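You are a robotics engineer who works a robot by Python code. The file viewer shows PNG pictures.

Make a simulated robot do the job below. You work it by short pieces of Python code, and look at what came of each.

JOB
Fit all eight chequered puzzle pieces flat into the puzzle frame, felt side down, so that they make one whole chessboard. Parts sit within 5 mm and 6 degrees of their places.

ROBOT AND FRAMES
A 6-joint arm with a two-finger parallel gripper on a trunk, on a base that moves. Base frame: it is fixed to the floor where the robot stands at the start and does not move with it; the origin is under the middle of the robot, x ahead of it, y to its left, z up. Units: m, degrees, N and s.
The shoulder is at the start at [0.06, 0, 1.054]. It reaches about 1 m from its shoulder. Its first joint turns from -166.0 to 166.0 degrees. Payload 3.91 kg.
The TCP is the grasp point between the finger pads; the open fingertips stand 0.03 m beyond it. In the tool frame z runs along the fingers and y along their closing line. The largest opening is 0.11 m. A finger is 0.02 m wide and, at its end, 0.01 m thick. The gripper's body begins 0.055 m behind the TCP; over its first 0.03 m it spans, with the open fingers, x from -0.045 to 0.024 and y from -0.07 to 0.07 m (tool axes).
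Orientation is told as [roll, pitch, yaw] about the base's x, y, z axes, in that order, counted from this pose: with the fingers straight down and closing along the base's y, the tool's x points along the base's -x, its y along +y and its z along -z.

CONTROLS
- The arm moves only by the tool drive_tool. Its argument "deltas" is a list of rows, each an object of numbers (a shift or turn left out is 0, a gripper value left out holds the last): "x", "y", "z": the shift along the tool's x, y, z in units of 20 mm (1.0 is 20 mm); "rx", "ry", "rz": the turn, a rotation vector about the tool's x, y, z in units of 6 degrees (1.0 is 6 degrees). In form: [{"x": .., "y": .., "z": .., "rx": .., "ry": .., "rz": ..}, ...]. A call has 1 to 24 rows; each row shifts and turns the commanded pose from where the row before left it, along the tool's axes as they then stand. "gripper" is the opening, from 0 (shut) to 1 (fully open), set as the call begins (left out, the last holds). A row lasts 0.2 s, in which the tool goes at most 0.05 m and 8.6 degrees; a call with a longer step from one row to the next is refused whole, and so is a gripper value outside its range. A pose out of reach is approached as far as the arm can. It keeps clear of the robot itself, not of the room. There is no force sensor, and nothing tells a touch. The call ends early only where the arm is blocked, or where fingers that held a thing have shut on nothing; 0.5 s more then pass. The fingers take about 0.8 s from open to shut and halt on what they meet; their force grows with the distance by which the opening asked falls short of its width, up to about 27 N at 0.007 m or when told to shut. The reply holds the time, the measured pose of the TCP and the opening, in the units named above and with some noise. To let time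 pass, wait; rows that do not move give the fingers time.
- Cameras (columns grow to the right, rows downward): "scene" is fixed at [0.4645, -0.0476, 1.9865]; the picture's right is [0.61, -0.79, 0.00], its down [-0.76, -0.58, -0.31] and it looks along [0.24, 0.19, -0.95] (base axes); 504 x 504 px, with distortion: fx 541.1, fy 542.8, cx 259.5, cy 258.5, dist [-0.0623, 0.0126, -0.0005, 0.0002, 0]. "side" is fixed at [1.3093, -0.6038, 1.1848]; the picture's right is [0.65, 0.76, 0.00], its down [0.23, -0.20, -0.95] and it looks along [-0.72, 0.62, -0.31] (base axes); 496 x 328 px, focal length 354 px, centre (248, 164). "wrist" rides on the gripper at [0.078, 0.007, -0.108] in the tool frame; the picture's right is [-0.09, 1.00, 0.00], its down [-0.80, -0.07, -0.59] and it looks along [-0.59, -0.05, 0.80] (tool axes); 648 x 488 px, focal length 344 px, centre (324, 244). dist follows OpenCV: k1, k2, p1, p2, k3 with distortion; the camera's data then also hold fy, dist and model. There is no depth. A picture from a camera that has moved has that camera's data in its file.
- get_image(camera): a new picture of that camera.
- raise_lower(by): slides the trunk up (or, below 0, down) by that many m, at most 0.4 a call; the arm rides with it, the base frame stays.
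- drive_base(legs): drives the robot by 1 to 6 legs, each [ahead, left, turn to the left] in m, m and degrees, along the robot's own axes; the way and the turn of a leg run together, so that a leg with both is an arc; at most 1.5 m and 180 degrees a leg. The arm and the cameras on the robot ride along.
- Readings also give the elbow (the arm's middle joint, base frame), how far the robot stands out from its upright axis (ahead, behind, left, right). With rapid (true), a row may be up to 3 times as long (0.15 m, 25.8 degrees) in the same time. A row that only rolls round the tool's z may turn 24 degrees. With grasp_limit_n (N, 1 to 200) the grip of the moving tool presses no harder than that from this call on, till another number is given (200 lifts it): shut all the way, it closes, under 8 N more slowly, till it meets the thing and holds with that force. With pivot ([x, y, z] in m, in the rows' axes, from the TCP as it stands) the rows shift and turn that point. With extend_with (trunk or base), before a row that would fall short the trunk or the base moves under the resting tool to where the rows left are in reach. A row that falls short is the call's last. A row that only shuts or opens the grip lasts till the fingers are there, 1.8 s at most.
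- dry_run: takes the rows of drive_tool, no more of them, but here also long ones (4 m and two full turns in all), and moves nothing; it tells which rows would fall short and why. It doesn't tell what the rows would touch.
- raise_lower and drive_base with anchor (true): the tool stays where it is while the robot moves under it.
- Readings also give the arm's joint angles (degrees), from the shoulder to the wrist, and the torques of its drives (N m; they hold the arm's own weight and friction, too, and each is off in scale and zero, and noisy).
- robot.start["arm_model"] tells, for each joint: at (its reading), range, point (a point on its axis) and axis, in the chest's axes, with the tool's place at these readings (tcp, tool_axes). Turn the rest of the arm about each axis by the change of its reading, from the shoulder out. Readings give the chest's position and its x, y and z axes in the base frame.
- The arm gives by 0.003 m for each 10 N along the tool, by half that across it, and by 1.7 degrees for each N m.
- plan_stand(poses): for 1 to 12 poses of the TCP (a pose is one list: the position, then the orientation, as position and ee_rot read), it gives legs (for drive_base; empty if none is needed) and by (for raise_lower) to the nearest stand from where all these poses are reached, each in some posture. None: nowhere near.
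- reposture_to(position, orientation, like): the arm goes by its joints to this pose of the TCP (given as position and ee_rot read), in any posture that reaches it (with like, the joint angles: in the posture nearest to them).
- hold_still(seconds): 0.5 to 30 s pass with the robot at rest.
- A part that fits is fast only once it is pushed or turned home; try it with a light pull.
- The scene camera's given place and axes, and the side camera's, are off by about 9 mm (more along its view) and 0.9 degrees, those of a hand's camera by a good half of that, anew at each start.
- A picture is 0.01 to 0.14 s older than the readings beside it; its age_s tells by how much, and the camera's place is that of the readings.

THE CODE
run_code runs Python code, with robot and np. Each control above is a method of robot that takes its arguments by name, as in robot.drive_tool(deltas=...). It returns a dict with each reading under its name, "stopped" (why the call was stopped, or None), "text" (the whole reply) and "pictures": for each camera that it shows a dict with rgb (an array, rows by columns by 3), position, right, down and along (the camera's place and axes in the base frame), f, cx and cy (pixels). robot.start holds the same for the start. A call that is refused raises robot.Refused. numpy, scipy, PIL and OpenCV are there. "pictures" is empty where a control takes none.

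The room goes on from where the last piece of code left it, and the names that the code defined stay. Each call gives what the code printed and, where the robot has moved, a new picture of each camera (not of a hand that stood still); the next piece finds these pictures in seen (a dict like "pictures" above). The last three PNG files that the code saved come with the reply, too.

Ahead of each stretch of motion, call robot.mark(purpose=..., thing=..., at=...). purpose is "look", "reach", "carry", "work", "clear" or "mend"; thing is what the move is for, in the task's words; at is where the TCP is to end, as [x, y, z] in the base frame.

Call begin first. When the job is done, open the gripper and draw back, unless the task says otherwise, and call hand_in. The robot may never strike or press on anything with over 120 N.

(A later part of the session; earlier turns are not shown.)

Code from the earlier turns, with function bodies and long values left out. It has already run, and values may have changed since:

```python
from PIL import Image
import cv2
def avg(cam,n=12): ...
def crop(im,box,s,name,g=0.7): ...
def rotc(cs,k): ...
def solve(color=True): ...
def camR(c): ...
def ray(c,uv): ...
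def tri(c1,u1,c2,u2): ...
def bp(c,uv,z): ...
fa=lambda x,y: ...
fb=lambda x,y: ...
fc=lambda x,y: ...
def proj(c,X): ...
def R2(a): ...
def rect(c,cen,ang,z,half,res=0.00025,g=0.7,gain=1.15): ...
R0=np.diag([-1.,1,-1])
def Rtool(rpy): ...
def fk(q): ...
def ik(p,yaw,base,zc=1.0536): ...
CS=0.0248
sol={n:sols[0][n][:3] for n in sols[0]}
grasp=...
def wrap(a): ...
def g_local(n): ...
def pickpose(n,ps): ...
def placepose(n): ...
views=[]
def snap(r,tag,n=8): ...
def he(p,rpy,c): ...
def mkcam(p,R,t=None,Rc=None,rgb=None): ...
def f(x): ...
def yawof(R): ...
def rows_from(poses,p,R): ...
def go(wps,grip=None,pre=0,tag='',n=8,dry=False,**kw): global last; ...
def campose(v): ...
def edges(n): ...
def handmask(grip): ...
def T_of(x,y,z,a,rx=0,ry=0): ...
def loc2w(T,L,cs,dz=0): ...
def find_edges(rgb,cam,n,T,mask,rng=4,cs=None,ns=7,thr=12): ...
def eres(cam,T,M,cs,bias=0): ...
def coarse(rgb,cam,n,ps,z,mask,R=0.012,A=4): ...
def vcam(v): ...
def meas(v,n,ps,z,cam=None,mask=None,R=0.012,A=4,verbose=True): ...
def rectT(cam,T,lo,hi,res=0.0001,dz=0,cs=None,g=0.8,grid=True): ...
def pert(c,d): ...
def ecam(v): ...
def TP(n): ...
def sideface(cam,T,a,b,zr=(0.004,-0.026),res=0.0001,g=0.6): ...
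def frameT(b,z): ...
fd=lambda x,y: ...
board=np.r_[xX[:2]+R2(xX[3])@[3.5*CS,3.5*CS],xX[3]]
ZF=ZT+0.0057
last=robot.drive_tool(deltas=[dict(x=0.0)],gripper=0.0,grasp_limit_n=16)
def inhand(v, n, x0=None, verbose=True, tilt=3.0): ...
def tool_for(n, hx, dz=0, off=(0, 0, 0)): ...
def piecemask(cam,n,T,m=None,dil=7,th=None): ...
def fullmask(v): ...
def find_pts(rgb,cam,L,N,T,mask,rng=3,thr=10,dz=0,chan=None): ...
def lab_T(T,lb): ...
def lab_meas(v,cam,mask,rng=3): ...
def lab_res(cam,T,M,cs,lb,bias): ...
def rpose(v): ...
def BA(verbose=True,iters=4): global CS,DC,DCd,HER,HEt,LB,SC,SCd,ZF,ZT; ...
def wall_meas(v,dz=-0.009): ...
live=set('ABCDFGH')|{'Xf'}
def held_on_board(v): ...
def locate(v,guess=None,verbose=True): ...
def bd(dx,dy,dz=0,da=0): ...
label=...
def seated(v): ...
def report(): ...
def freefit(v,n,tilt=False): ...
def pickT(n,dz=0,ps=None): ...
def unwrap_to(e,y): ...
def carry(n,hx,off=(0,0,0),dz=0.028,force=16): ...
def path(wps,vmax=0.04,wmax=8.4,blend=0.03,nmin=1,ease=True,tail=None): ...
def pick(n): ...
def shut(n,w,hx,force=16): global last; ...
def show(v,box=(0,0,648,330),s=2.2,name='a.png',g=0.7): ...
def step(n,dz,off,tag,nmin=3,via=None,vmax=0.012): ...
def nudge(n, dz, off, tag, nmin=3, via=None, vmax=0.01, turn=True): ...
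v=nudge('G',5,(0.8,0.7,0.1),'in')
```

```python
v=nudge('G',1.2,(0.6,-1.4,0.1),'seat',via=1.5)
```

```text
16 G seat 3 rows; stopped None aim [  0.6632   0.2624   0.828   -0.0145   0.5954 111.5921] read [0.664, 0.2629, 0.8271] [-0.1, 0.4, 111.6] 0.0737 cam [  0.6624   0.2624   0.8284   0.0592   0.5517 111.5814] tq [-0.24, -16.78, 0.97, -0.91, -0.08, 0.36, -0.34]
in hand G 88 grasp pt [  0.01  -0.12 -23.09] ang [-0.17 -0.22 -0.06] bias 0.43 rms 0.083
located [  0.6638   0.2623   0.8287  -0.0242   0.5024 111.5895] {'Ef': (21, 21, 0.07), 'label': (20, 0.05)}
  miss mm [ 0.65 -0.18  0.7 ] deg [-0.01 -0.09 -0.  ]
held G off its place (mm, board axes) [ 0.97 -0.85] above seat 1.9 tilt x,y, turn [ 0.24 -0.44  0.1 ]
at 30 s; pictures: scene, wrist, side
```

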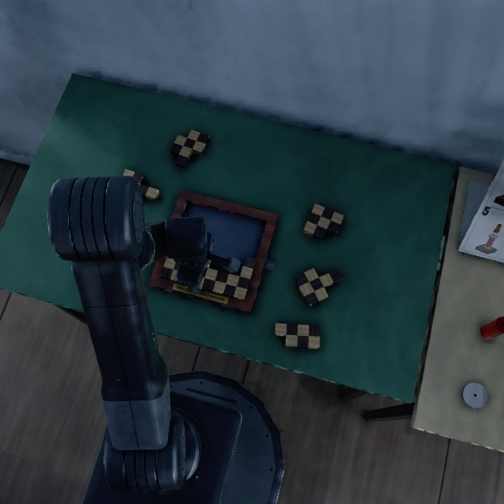

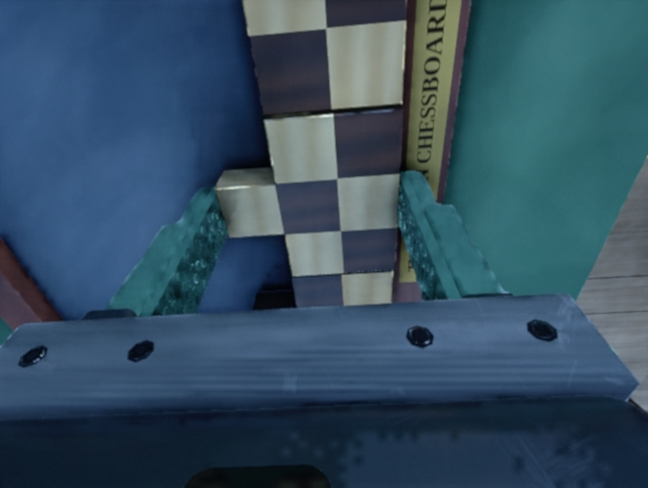

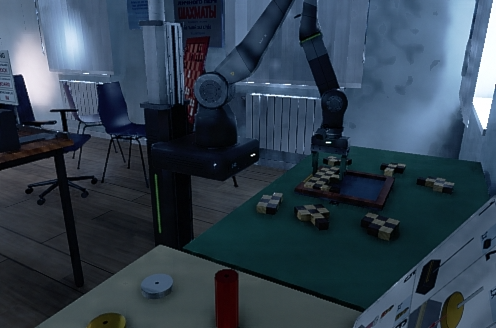

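```python
def release(n,w,h=0.045):
    v=views[-1];seated(v)
    cur=v['to'];up=cur+[0,0,h,0,0,0]
    robot.mark(purpose='clear',thing=label[n],at=[*map(float,up[:3])])
    v=go([cur,up],grip=w,pre=1,tag=n+' up',vmax=0.03)
    locate(v);BA(False,3);report();freefit(v,n+'f',True);return v
def hover(n,w):
    t=pickT(n,0.03);cur=views[-1]['est'];q=views[-1]['q']
    cur=unwrap_to(cur,22-q[0]-q[6])
    robot.mark(purpose='reach',thing=label[n],at=[*map(float,pickT(n)[:3])])
    v=go([cur,t],tag=n+' hover',grip=w)
    locate(v);BA(False,3);freefit(v,n);print(pickT(n).round(4),v['est'].round(4));return v
v=release('G',0.086)
DEP=0.0054
grasp['C']=((0.5,3.12),0)
show(v)
v=hover('C',0.07)
```

```text
held G off its place (mm, board axes) [ 0.97 -0.85] above seat 1.9 tilt x,y, turn [ 0.24 -0.44  0.1 ]
17 G up 3 rows; stopped None aim [  0.6632   0.2624   0.873   -0.0145   0.5954 111.5921] read [0.6623, 0.2608, 0.8737] [0.0, 0.4, 111.6] 0.0854 cam [  0.6614   0.2628   0.874    0.104    0.5526 111.6376] tq [-0.34, -16.15, 0.88, -2.58, -0.4, 0.28, -0.26]
located [  0.6639   0.2606   0.8728   0.3026  -0.0982 111.571 ] {'Ef': (22, 22, 0.16), 'Xf': (35, 35, 0.11), 'Gf': (56, 56, 0.14), 'label': (31, 0.07)}
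  miss mm [ 0.68 -1.87 -0.21] deg [ 0.32 -0.69 -0.02]
HE [-4.88  5.68  6.59] [ 0.1  -0.   -0.22] sd [0.27 0.23 0.5 ] [0.05 0.05 0.08]
CS,ZT,ZF [ 24.986 797.804 803.935] [0.04  0.65  0.649] LB [ 0.9086  6.1143 -1.2461 -0.6832 -0.0074] rms [0.5  0.48]
board [  0.7266   0.2744 -68.6245]
Ef [ 1.17 -0.41] 0.09 | Gf [ 0.62 -0.67] -0.09 | 
Gf 56 d [ 0.05 -0.  ] dz 0.14 [-0.04  0.26 -0.25  0.45] 0.078
18 C hover 10 rows; stopped None aim [  0.5604   0.4345   0.8524   0.       0.     179.7295] read [0.5619, 0.4359, 0.8516] [0.1, -0.4, 179.3] 0.0694 cam [  0.5611   0.4365   0.8523   0.0904  -0.3824 179.3977] tq [-0.16, -19.5, 0.88, -2.44, -0.37, 0.16, -0.34]
located [  0.561    0.4379   0.8513   0.0606  -0.3384 179.431 ] {'C': (42, 42, 0.04)}
  miss mm [ 0.53  3.4  -1.12] deg [ 0.06 -0.34 -0.3 ]
HE [-4.9   5.63  6.58] [ 0.1   0.01 -0.23] sd [0.26 0.22 0.49] [0.04 0.05 0.07]
CS,ZT,ZF [ 24.964 798.006 804.09 ] [0.037 0.62  0.628] LB [ 0.9085  6.1137 -1.2459 -0.683  -0.0074] rms [0.5  0.48]
board [  0.7266   0.2742 -68.6198]
C 42 d [0.02 0.02] dz 0.05 [-0.01 -0.    0.    0.47] 0.074
[  0.5606   0.434    0.8226   0.       0.     179.6426] [  0.5611   0.4373   0.8513   0.072   -0.3492 179.3596]
at 35 s; pictures: scene, wrist, side, a.png
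```

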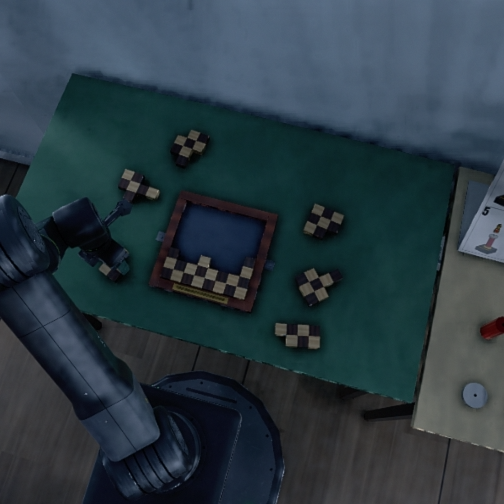

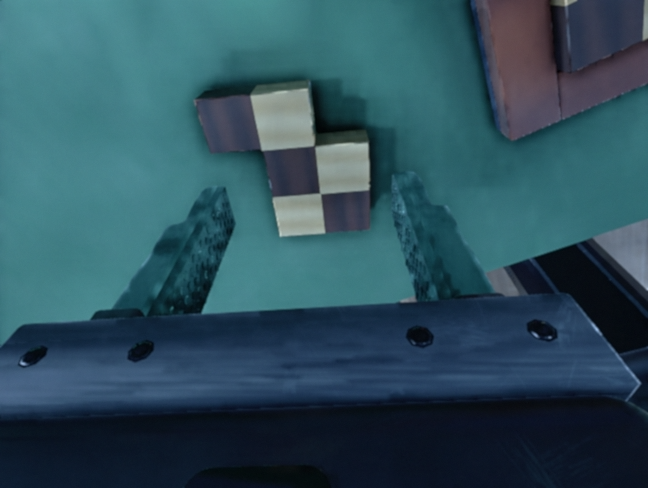

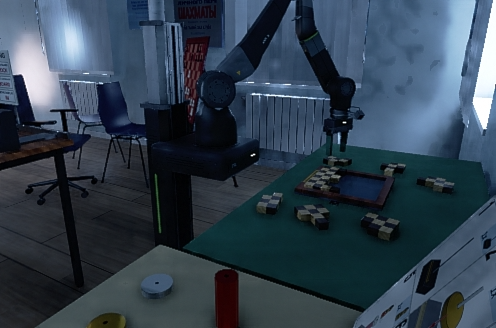

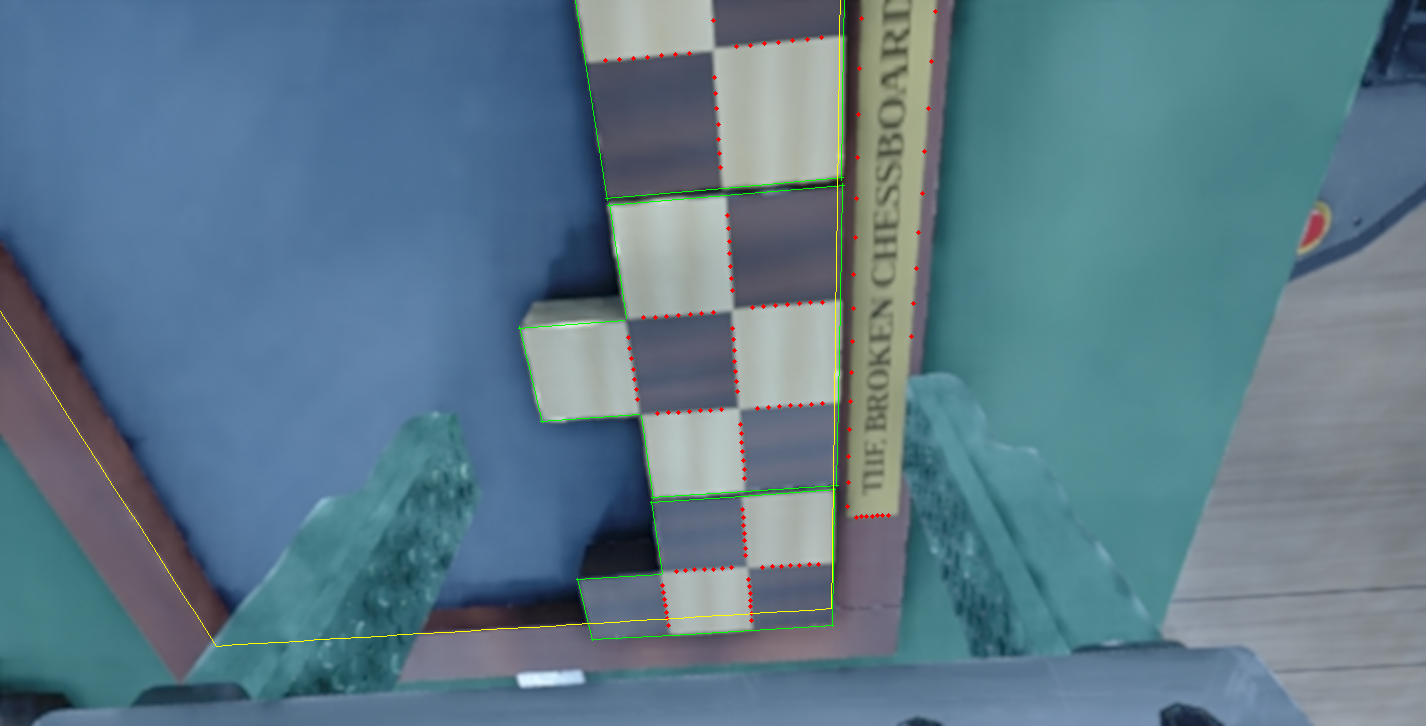

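```python
v,hx=pick('C');hx=shut('C',0.049,hx)
v,hx=carry('C',hx,(0.0004,0.0012,0))
BA(False,3);report();held_on_board(v);show(v)
```

```text
19 C at 3 rows; stopped None aim [  0.5606   0.434    0.8226   0.       0.     179.6426] read [0.5613, 0.4308, 0.822] [-0.2, -0.1, 179.7] 0.0694 cam [  0.5609   0.4322   0.8239  -0.2217   0.0381 179.7625] tq [-0.5, -20.05, 0.8, -1.67, -0.38, 0.13, -0.28]
located [  0.561    0.4321   0.8239  -0.2404   0.0608 179.8211] {'C': (42, 42, 0.05)}
  miss mm [ 0.39 -1.86  1.29] deg [-0.24  0.06  0.18]
in hand C 66 grasp pt [  0.44  -1.76 -25.96] ang [89.84  0.05 -0.46] bias 0.51 rms 0.054
shut 0.0484 None
in hand C 65 grasp pt [  0.23  -0.   -23.7 ] ang [90.08 -0.62 -0.65] bias 0.53 rms 0.068
21 C over 22 rows; stopped None aim [ 0.6915  0.3404  0.8558  0.      0.     21.3802] read [0.6922, 0.3408, 0.8556] [-0.3, 0.2, 21.5] 0.0484 cam [ 0.6904  0.3411  0.8552 -0.2196  0.2004 21.5049] tq [-0.56, -20.21, 0.94, -3.23, -0.53, 0.27, -0.33]
in hand C 65 grasp pt [  0.19  -0.01 -23.65] ang [90.07 -0.62 -0.44] bias 0.51 rms 0.069
located [ 0.6912  0.3413  0.8559 -0.3482  0.239  21.4698] {'Xf': (28, 28, 0.08), 'Gf': (45, 45, 0.08)}
  miss mm [-0.28  0.82  0.13] deg [-0.35  0.24  0.09]
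held C off its place (mm, board axes) [-0.31  1.09] above seat 28.18 tilt x,y, turn [ 0.2  -0.97  0.16]
HE [-4.99  5.69  6.55] [ 0.12  0.04 -0.22] sd [0.24 0.22 0.48] [0.04 0.05 0.07]
CS,ZT,ZF [ 24.961 797.958 804.048] [0.034 0.594 0.603] LB [ 0.9089  6.1092 -1.2446 -0.6821 -0.0073] rms [0.5  0.48]
board [  0.7266   0.274  -68.6208]
Ef [ 1.04 -0.39] 0.09 | Gf [ 0.49 -0.66] -0.05 | 
held C off its place (mm, board axes) [-0.3  1.1] above seat 28.01 tilt x,y, turn [ 0.23 -0.91  0.17]
at 42 s; pictures: scene, wrist, side, a.png
```

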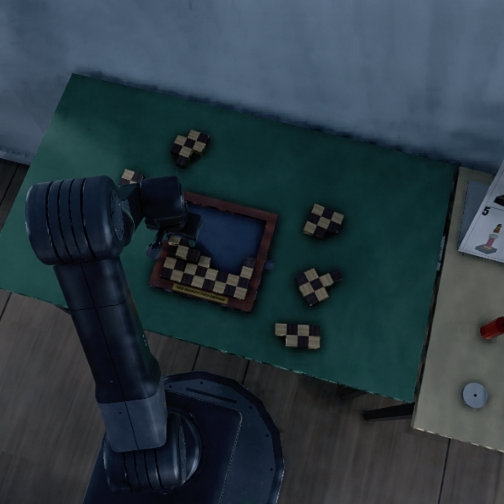

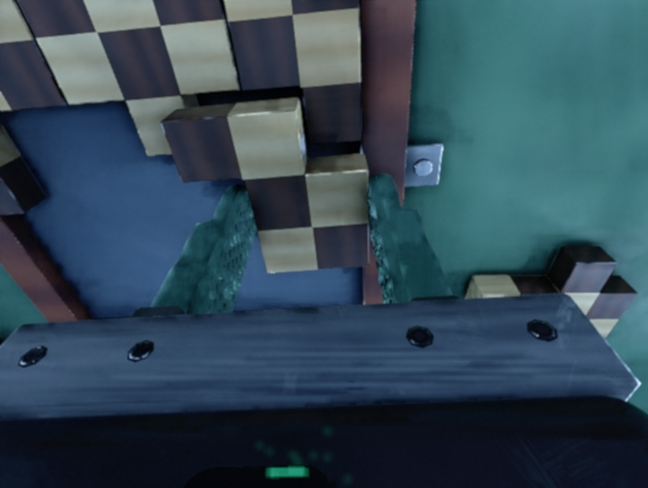

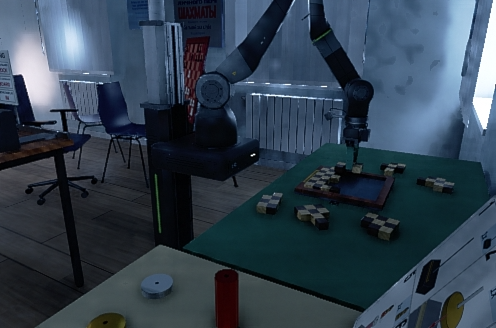

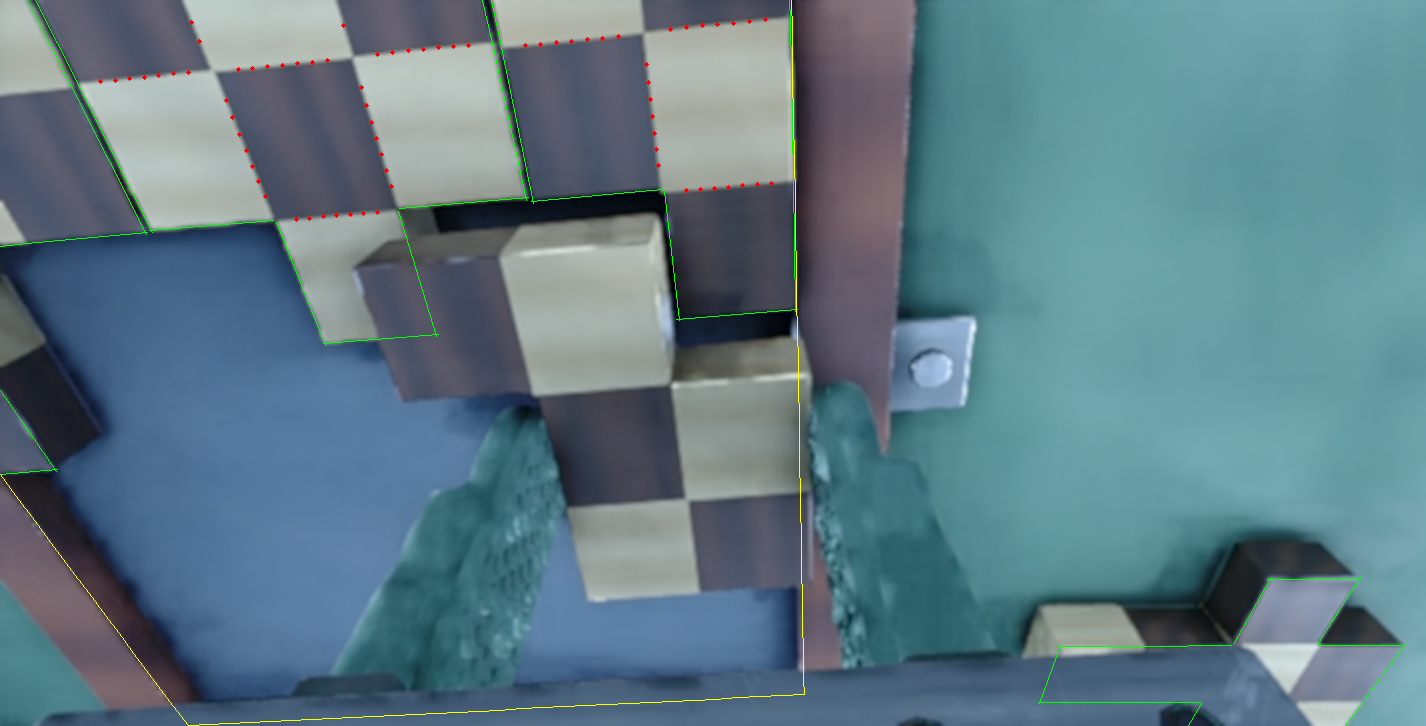

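```python
v=step('C',22,(0.3,1.0,0),'line')
```

```text
22 C line 3 rows; stopped None aim [ 0.6916  0.3401  0.8497  0.6428  0.4011 21.3161] read [0.6929, 0.3395, 0.8495] [0.5, 0.4, 21.2] 0.0484 cam [ 0.6923  0.3412  0.8499  0.6752  0.4453 21.2597] tq [-0.79, -19.72, 0.92, -2.62, -0.56, 0.17, -0.25]
in hand C 65 grasp pt [  0.19  -0.01 -23.63] ang [90.08 -0.55 -0.41] bias 0.5 rms 0.067
located [ 0.6919  0.34    0.8502  0.4897  0.4698 21.1851] {'Xf': (28, 28, 0.06), 'Gf': (45, 45, 0.07)}
  miss mm [ 0.35 -0.09  0.55] deg [-0.15  0.07 -0.13]
held C off its place (mm, board axes) [0.58 1.26] above seat 22.56 tilt x,y, turn [-0.06 -0.06 -0.11]
at 42 s; pictures: scene, wrist, side
```

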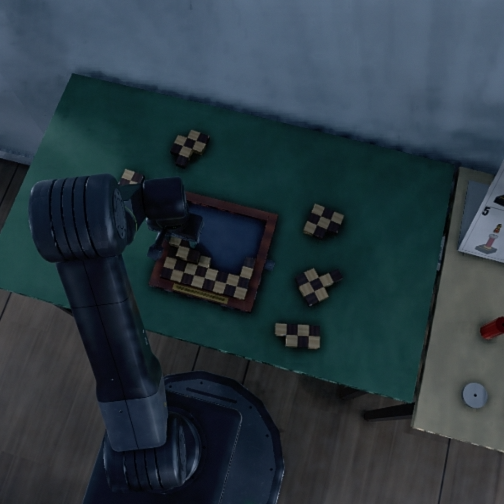

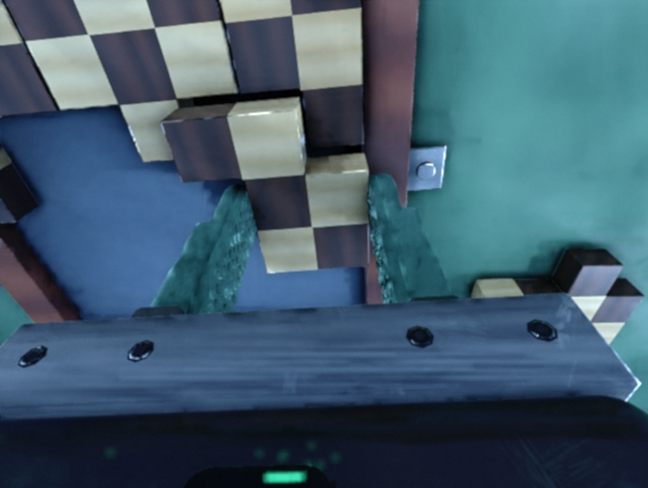

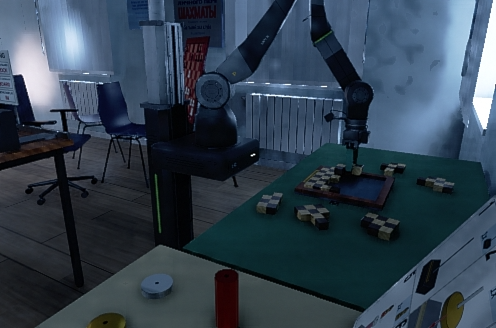

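```python
def free(v,tol=0.0012):
    a=views[-2]['held'][1];b=v['held'][1]
    return abs(v['est'][2]-v['to'][2])<tol and np.abs(a[3:6]-b[3:6]).max()<0.4 and np.abs(a[:3]-b[:3]).max()<0.0005
v=nudge('C',5,(0.4,0.9,-0.05),'in')
if free(v): v=nudge('C',1.2,(-1.2,-1.4,0),'seat',via=1.5)
```

```text
23 C in 3 rows; stopped None aim [ 0.6915  0.3401  0.8327  0.4897  0.4698 21.2478] read [0.6912, 0.3406, 0.8325] [0.5, 0.4, 21.2] 0.0484 cam [ 0.6895  0.3414  0.8321  0.4987  0.4754 21.238 ] tq [-0.32, -20.51, 0.93, -2.82, -0.45, 0.31, -0.25]
in hand C 65 grasp pt [  0.18  -0.01 -23.62] ang [90.07 -0.57 -0.38] bias 0.51 rms 0.064
located [ 0.6908  0.3403  0.832   0.4125  0.4764 21.221 ] {'Xf': (29, 29, 0.08), 'Gf': (46, 46, 0.07)}
  miss mm [-0.78  0.26 -0.72] deg [-0.08  0.01 -0.03]
held C off its place (mm, board axes) [-0.1   0.26] above seat 4.29 tilt x,y, turn [-0.09 -0.16 -0.09]
24 C seat 3 rows; stopped None aim [ 0.6888  0.3407  0.8289  0.4125  0.4764 21.3073] read [0.6906, 0.3403, 0.8283] [0.5, 0.5, 21.3] 0.0484 cam [ 0.69    0.3405  0.8289  0.4456  0.468  21.2554] tq [-0.86, -20.19, 0.79, -2.49, -0.25, 0.23, -0.23]
in hand C 65 grasp pt [  0.2   -0.02 -23.66] ang [90.08 -0.63 -0.45] bias 0.52 rms 0.066
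located [ 0.6897  0.3405  0.8287  0.3664  0.4905 21.2717] {'Xf': (28, 28, 0.06), 'Gf': (45, 45, 0.07)}
  miss mm [ 0.84 -0.21 -0.16] deg [-0.05  0.01 -0.04]
held C off its place (mm, board axes) [-0.67 -0.68] above seat 1.0 tilt x,y, turn [-0.04 -0.26 -0.03]
at 45 s; pictures: scene, wrist, side
```

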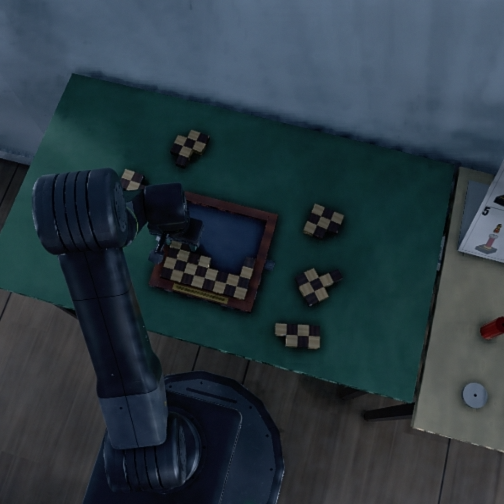

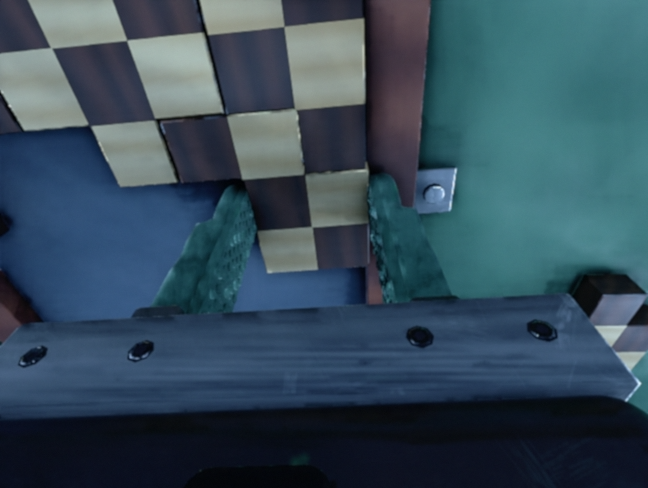

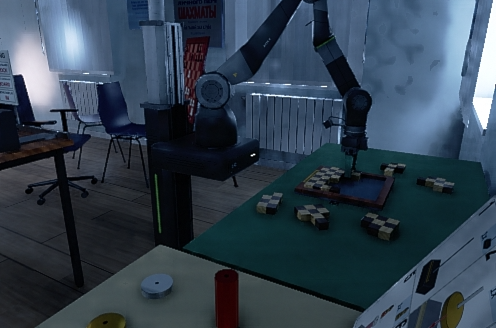

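```python
v=release('C',0.062);show(v);wall_meas(v,-0.008)
v=hover('D',0.095)
```

```text
held C off its place (mm, board axes) [-0.67 -0.68] above seat 1.0 tilt x,y, turn [-0.04 -0.26 -0.03]
25 C up 3 rows; stopped None aim [ 0.6888  0.3407  0.8739  0.4125  0.4764 21.3073] read [0.6883, 0.3411, 0.8734] [0.5, -0.1, 21.3] 0.0626 cam [ 0.6878  0.342   0.8731  0.6164  0.0726 21.3214] tq [-0.47, -18.97, 0.98, -3.55, -0.49, 0.32, -0.28]
located [ 0.6878  0.3406  0.8735  0.5069  0.0597 21.2864] {'Ef': (16, 16, 0.05), 'B': (13, 13, 0.07), 'Xf': (29, 29, 0.07), 'Gf': (47, 47, 0.07), 'Cf': (42, 42, 0.06)}
  miss mm [-0.98 -0.15 -0.35] deg [ 0.09 -0.42 -0.02]
HE [-4.97  5.78  6.52] [ 0.16  0.04 -0.2 ] sd [0.23 0.2  0.48] [0.04 0.04 0.06]
CS,ZT,ZF [ 24.973 797.974 803.998] [0.031 0.57  0.571] LB [ 0.9084  6.1057 -1.2436 -0.6814 -0.0073] rms [0.49 0.48]
board [  0.7267   0.2741 -68.6304]
Cf [-0.67 -0.66] 0.02 | Ef [ 0.95 -0.39] 0.09 | Gf [ 0.4  -0.67] -0.05 | 
Cf 42 d [0.05 0.15] dz -0.37 [ 0.05 -0.01 -0.49  0.49] 0.061
left 19 0.29 [ 0.04  0.07 -0.39 -0.3   0.22  0.59  0.76  0.88  0.91  0.29]
right 24 0.35 [0.01 0.16 0.53 0.18 0.3  0.15 0.71 0.69]
oleft 26 -22.0 [-22.06 -21.84 -21.88 -21.98 -22.07 -22.01 -21.81 -21.77 -21.99]
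oright 19 22.18 [22.04 22.18 22.03 22.02 22.24 22.21 22.49 22.53 22.32 22.24]
26 D hover 11 rows; stopped None aim [ 0.9358  0.1068  0.8526  0.      0.     12.3969] read [0.9381, 0.1055, 0.8519] [0.3, 0.6, 12.7] 0.0945 cam [ 0.937   0.1045  0.852   0.3437  0.8167 12.6495] tq [-0.69, -26.05, 0.92, -5.98, -0.83, 0.29, -0.25]
located [ 0.9376  0.1056  0.8509  0.3304  0.6851 12.5919] {'D': (70, 70, 0.06)}
  miss mm [ 1.77 -1.18 -1.71] deg [0.33 0.69 0.19]
HE [-4.96  5.8   6.53] [ 0.16  0.04 -0.19] sd [0.23 0.2  0.48] [0.03 0.04 0.06]
CS,ZT,ZF [ 24.975 798.02  804.023] [0.031 0.567 0.57 ] LB [ 0.9083  6.1057 -1.2435 -0.6813 -0.0074] rms [0.49 0.48]
board [  0.7267   0.274  -68.6371]
D 70 d [-0.   -0.01] dz 0.02 [0.  0.  0.  0.5] 0.087
[ 0.9358  0.1067  0.8226  0.      0.     12.4594] [ 0.9376  0.1055  0.8509  0.3259  0.6841 12.6555]
at 49 s; pictures: scene, wrist, side, a.png
```

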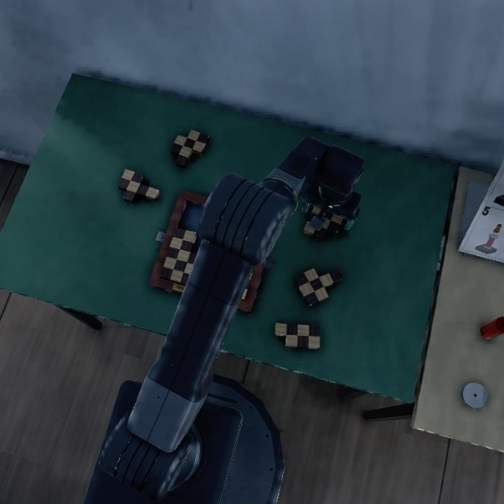

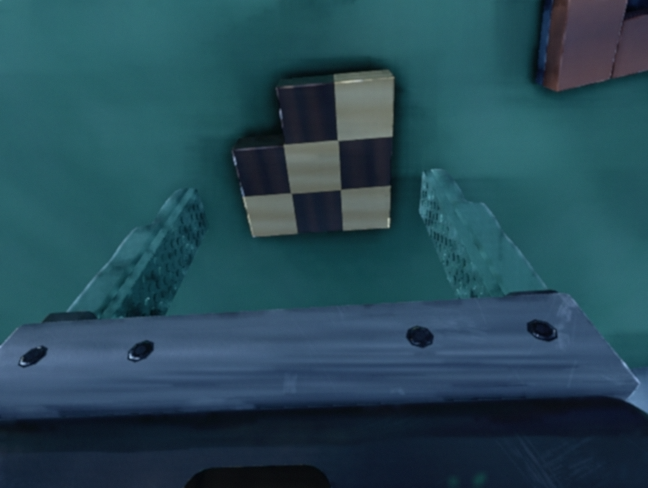

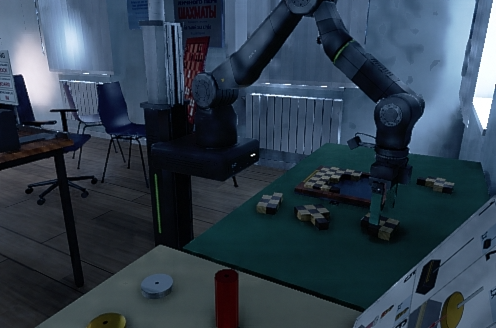

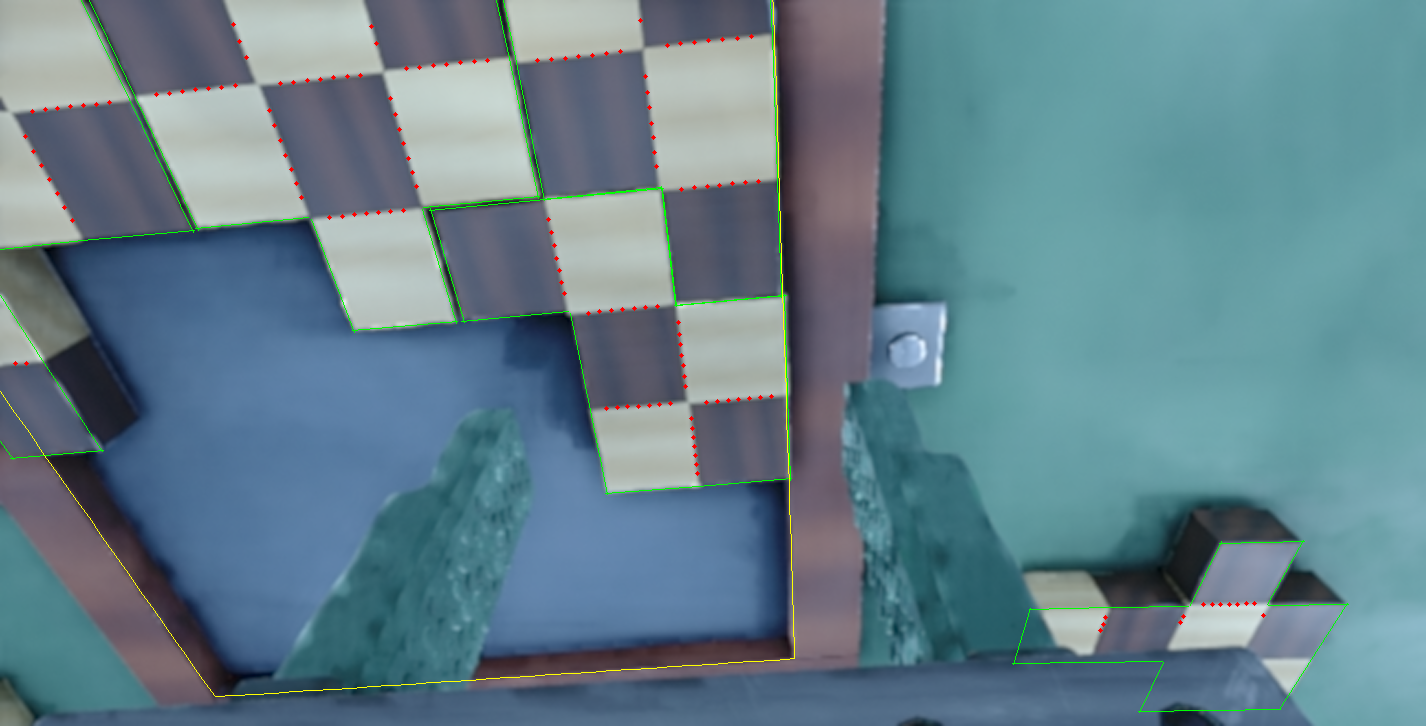

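```python
def pick(n):
    t=pickT(n)-[0,0,0.001,0,0,0];cur=unwrap_to(views[-1]['est'],t[5])
    v=go([cur,t+[0,0,0.010,0,0,0],t],tag=n+' at',vmax=0.02,blend=0.004,nmin=3)
    locate(v);hx=inhand(v,n);del v['held']
    g=loc2w(T_of(*hx[:6]),g_local(n)[None],CS)[0]
    assert abs(g[0])<0.0022 and abs(g[1])<0.0025 and abs(g[2]+0.03-DEP)<0.002,g
    return v,hx
def shut(n,w,hx,force=16):
    global last
    g=loc2w(T_of(*hx[:6]),g_local(n)[None],CS)[0]
    dz=-0.03+DEP-g[2];dz=0.7*dz if abs(dz)>0.0008 else 0.0
    last=robot.drive_tool(deltas=[dict(z=float(dz/0.02))]+([dict(x=0.0)] if dz else []),gripper=0.0,grasp_limit_n=force)
    v=snap(last,n+' shut');v['est']=views[-2]['est']-[0,0,dz,0,0,0]
    print('shut',last['grip_width'],last['stopped']);assert abs(last['grip_width']-w)<0.003
    return inhand(v,n)
v,hx=pick('D');hx=shut('D',0.074,hx)
v,hx=carry('D',hx,(0.001,-0.0003,0))
BA(False,3);report();held_on_board(v);show(v);wall_meas(v,-0.008)
```

```text
27 D at 3 rows; stopped None aim [ 0.9358  0.1067  0.8216  0.      0.     12.4594] read [0.936, 0.1079, 0.8221] [0.0, -0.5, 12.1] 0.0945 cam [ 0.9357  0.1085  0.8224 -0.0572 -0.3244 12.1692] tq [-0.53, -27.01, 0.79, -4.81, -0.75, 0.17, -0.23]
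located [ 0.9358  0.1079  0.8218 -0.0565 -0.4169 12.146 ] {'D': (70, 70, 0.07)}
  miss mm [0.01 1.2  0.15] deg [-0.06 -0.42 -0.31]
in hand D 110 grasp pt [ -0.46  -1.14 -23.71] ang [-89.67   0.08   0.45] bias 0.49 rms 0.091
shut 0.0737 None
in hand D 110 grasp pt [ -0.01  -0.17 -24.11] ang [-89.85   0.05   0.31] bias 0.48 rms 0.086
29 D over 11 rows; stopped None aim [ 0.7657  0.3553  0.8561  0.      0.     21.3629] read [0.7658, 0.3569, 0.8544] [-0.3, 0.0, 21.2] 0.0737 cam [ 0.7635  0.3575  0.8556 -0.3411  0.0287 21.3103] tq [-0.11, -22.75, 0.99, -4.34, -0.63, 0.13, -0.31]
in hand D 110 grasp pt [ -0.    -0.17 -24.13] ang [-89.87   0.02   0.37] bias 0.48 rms 0.08
located [ 0.7642  0.3564  0.856  -0.4727  0.0715 21.2416] {'B': (24, 24, 0.05), 'Cf': (21, 21, 0.09)}
  miss mm [-1.53  1.13 -0.11] deg [-0.47  0.07 -0.12]
held D off its place (mm, board axes) [-0.25 -1.33] above seat 27.88 tilt x,y, turn [-0.45 -0.45  0.01]
HE [-4.95  5.81  6.53] [ 0.17  0.04 -0.19] sd [0.23 0.2  0.48] [0.03 0.04 0.06]
CS,ZT,ZF [ 24.983 798.031 803.937] [0.03  0.561 0.563] LB [ 0.9081  6.1059 -1.2436 -0.6814 -0.0074] rms [0.49 0.48]
board [  0.7268   0.2741 -68.6393]
Cf [-0.66 -0.67] -0.01 | Ef [ 0.96 -0.39] 0.09 | Gf [ 0.4  -0.67] -0.05 | 
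held D off its place (mm, board axes) [-0.21 -1.36] above seat 27.59 tilt x,y, turn [-0.39 -0.35  0.04]
right 11 0.25 [ 0.68  0.24  0.08  0.25  0.51  0.25  0.29  0.19  0.47  0.01 -0.07]
back 16 -0.01 [-0.01  0.21 -0.11 -0.08 -0.13  0.09 -0.04 -0.11]
oleft 22 -21.68 [-21.71 -21.63 -21.69 -21.65 -21.63 -21.67 -21.67 -21.63 -21.64 -21.82 -21.78]
oright 1 22.25 [22.25]
at 55 s; pictures: scene, wrist, side, a.png
```

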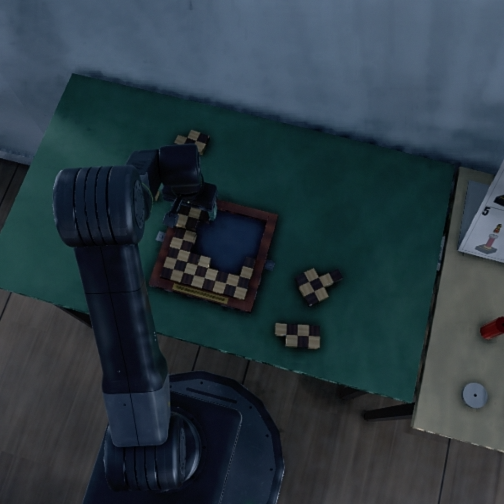

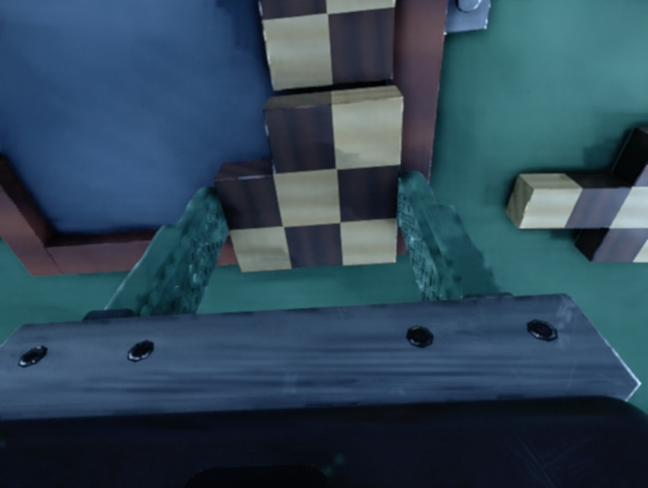

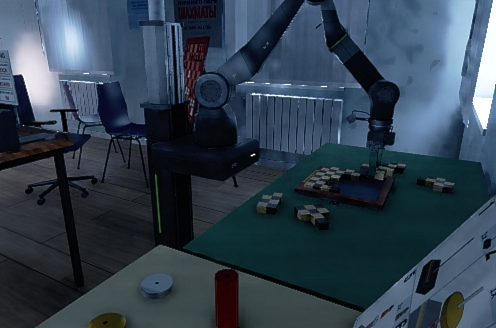

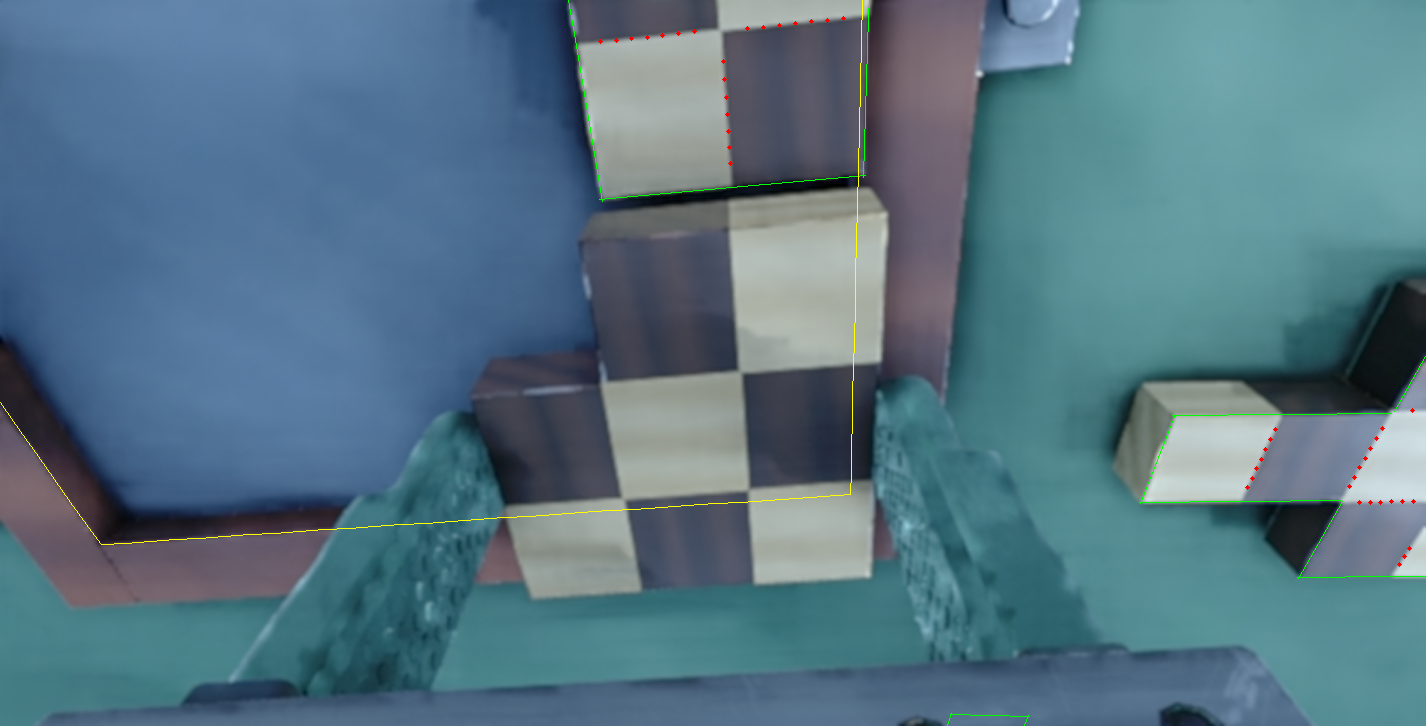

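```python
v=step('D',22,(0.8,-0.3,0),'line')
```

```text
30 D line 3 rows; stopped None aim [ 0.7655  0.3556  0.8501 -0.0132 -0.3724 21.2315] read [0.7675, 0.3542, 0.8493] [0.2, -0.3, 21.3] 0.0737 cam [ 0.7668  0.3554  0.8505  0.3459 -0.2511 21.3324] tq [-0.24, -23.16, 0.87, -3.97, -0.59, 0.14, -0.29]
in hand D 110 grasp pt [  0.02  -0.19 -24.17] ang [-89.87   0.02   0.38] bias 0.48 rms 0.079
located [ 0.766   0.3552  0.8506  0.2049 -0.2513 21.2961] {'B': (19, 19, 0.06), 'Cf': (19, 19, 0.05)}
  miss mm [ 0.49 -0.41  0.54] deg [0.22 0.12 0.06]
held D off its place (mm, board axes) [ 1.27 -0.04] above seat 22.53 tilt x,y, turn [-0.13  0.22  0.06]
at 56 s; pictures: scene, wrist, side
```

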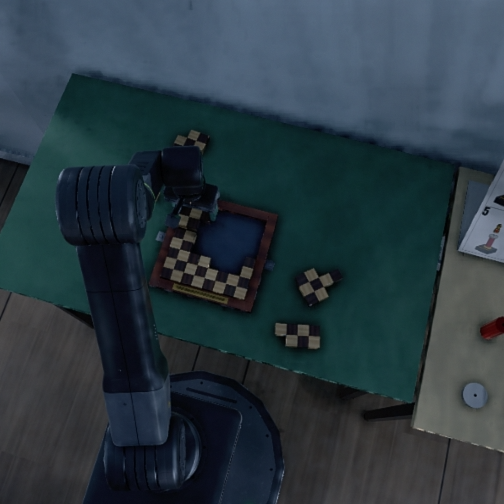

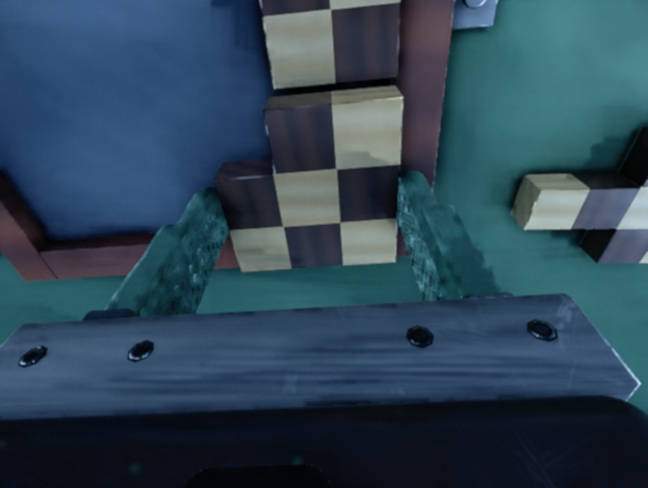

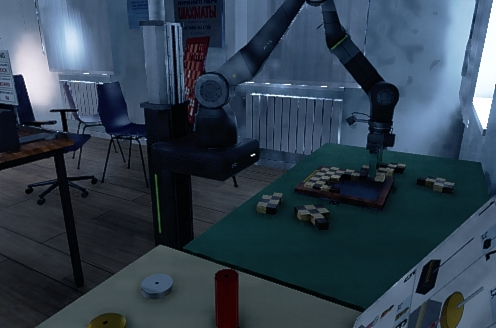

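```python
v=nudge('D',5,(0.9,-0.1,0.05),'in')
if free(v): v=nudge('D',1.0,(-1.3,1.3,0),'seat',via=1.5)
```

```text
31 D in 3 rows; stopped None aim [ 0.7658  0.3556  0.8331  0.2049 -0.2513 21.282 ] read [0.7668, 0.3562, 0.8323] [0.2, -0.3, 21.3] 0.0737 cam [ 0.7652  0.3558  0.8331  0.278  -0.2    21.258 ] tq [-0.54, -23.23, 0.83, -3.69, -0.62, 0.15, -0.26]
in hand D 110 grasp pt [  0.01  -0.18 -24.15] ang [-89.88   0.     0.39] bias 0.48 rms 0.081
located [ 0.7656  0.3553  0.8328  0.2429 -0.2328 21.2124] {'B': (7, 7, 0.07), 'Cf': (21, 21, 0.07)}
  miss mm [-0.14 -0.29 -0.35] deg [ 0.04  0.02 -0.07]
held D off its place (mm, board axes) [ 1.1  -0.36] above seat 4.66 tilt x,y, turn [-0.15  0.25 -0.02]
32 D seat 3 rows; stopped None aim [ 0.7663  0.3581  0.8291  0.2429 -0.2328 21.2368] read [0.7672, 0.3575, 0.8297] [0.2, -0.2, 21.1] 0.0737 cam [ 0.7658  0.3582  0.83    0.2216 -0.152  21.188 ] tq [-0.72, -22.93, 0.87, -5.29, -0.62, -0.38, -0.34]
in hand D 110 grasp pt [  0.01  -0.19 -24.15] ang [-89.87   0.01   0.39] bias 0.48 rms 0.083
located [ 0.7661  0.3572  0.8294  0.2086 -0.157  21.0934] {'B': (7, 7, 0.05), 'Cf': (19, 19, 0.09)}
  miss mm [-0.16 -0.9   0.34] deg [-0.03  0.08 -0.14]
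held D off its place (mm, board axes) [-0.5   0.79] above seat 1.34 tilt x,y, turn [-0.23  0.22 -0.14]
at 58 s; pictures: scene, wrist, side
```

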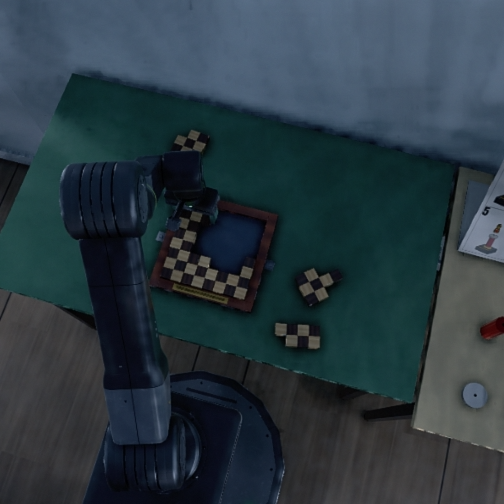

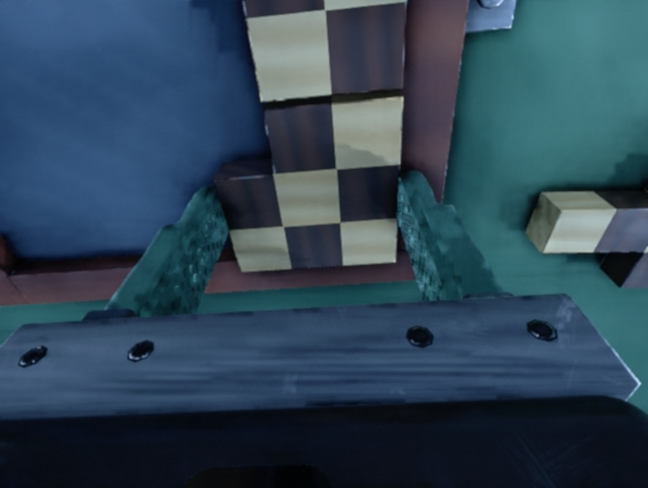

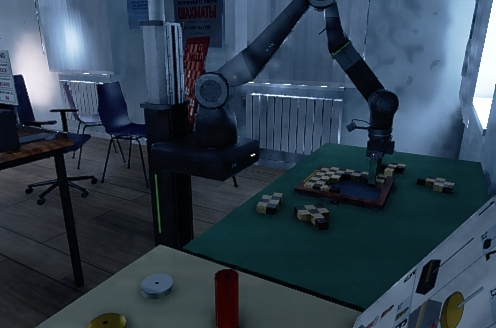

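```python
v=release('D',0.086);show(v);wall_meas(v,-0.008)
v=hover('H',0.07)
```

```text
held D off its place (mm, board axes) [-0.5   0.79] above seat 1.34 tilt x,y, turn [-0.23  0.22 -0.14]
33 D up 3 rows; stopped None aim [ 0.7663  0.3581  0.8741  0.2429 -0.2328 21.2368] read [0.767, 0.3566, 0.8736] [0.2, -0.2, 21.1] 0.0859 cam [ 0.766   0.3583  0.874   0.2217 -0.0687 21.22  ] tq [-0.6, -21.4, 0.86, -4.64, -0.66, 0.31, -0.25]
located [ 0.7666  0.3577  0.8733  0.1348 -0.1293 21.1997] {'B': (39, 39, 0.13), 'Cf': (13, 13, 0.12), 'Df': (70, 70, 0.09)}
  miss mm [ 0.29 -0.38 -0.77] deg [-0.11  0.1  -0.04]
HE [-4.89  5.85  6.53] [ 0.18  0.02 -0.18] sd [0.22 0.19 0.47] [0.03 0.04 0.06]
CS,ZT,ZF [ 24.986 798.046 803.94 ] [0.029 0.551 0.553] LB [ 0.9077  6.1057 -1.2435 -0.6812 -0.0074] rms [0.48 0.48]
board [  0.7269   0.2741 -68.6519]
Cf [-0.66 -0.65] -0.02 | Df [-0.59  0.87] -0.02 | Ef [ 0.95 -0.39] 0.09 | Gf [ 0.4  -0.67] -0.05 | 
Df 70 d [-0.02 -0.05] dz 0.13 [-0.   -0.09  0.1   0.47] 0.074
right 15 0.34 [0.73 0.64 0.26 0.15 0.16 0.32 0.4  0.36 0.89 0.67 0.41 0.34 0.24 0.21 0.17]
back 20 0.1 [ 0.04  0.16  0.35  0.22  0.01  0.16  0.22 -0.13 -0.11 -0.09]
oleft 22 -21.82 [-21.84 -21.79 -21.75 -21.9  -21.82 -21.87 -21.84 -21.77 -21.78 -21.7  -21.74]
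oright 6 22.13 [22.14 21.94 22.04 22.16 22.12 22.33]
34 H hover 12 rows; stopped None aim [  0.6799  -0.0034   0.8526   0.       0.     -56.3005] read [0.6826, -0.0023, 0.8506] [0.4, 0.1, -56.1] 0.0695 cam [  0.6815  -0.0029   0.8517   0.3361   0.1511 -55.9956] tq [-0.55, -16.33, 0.91, -1.22, -0.39, 0.14, -0.25]
located [  0.6831  -0.0037   0.8519   0.2191   0.3377 -55.9477] {'F': (61, 61, 0.06), 'H': (56, 56, 0.1)}
  miss mm [ 3.15 -0.22 -0.76] deg [0.22 0.34 0.35]
HE [-4.95  5.9   6.53] [ 0.19  0.04 -0.16] sd [0.22 0.19 0.47] [0.03 0.04 0.06]
CS,ZT,ZF [ 24.987 797.982 803.881] [0.028 0.548 0.55 ] LB [ 0.9079  6.106  -1.2436 -0.6813 -0.0074] rms [0.48 0.49]
board [  0.7268   0.2742 -68.6668]
H 56 d [0.03 0.01] dz -0.06 [ 0.01 -0.    0.    0.42] 0.091
[  0.6798  -0.0032   0.8226   0.       0.     -56.2683] [  0.6829  -0.0035   0.8516   0.2705   0.2161 -55.9976]
at 63 s; pictures: scene, wrist, side, a.png
```

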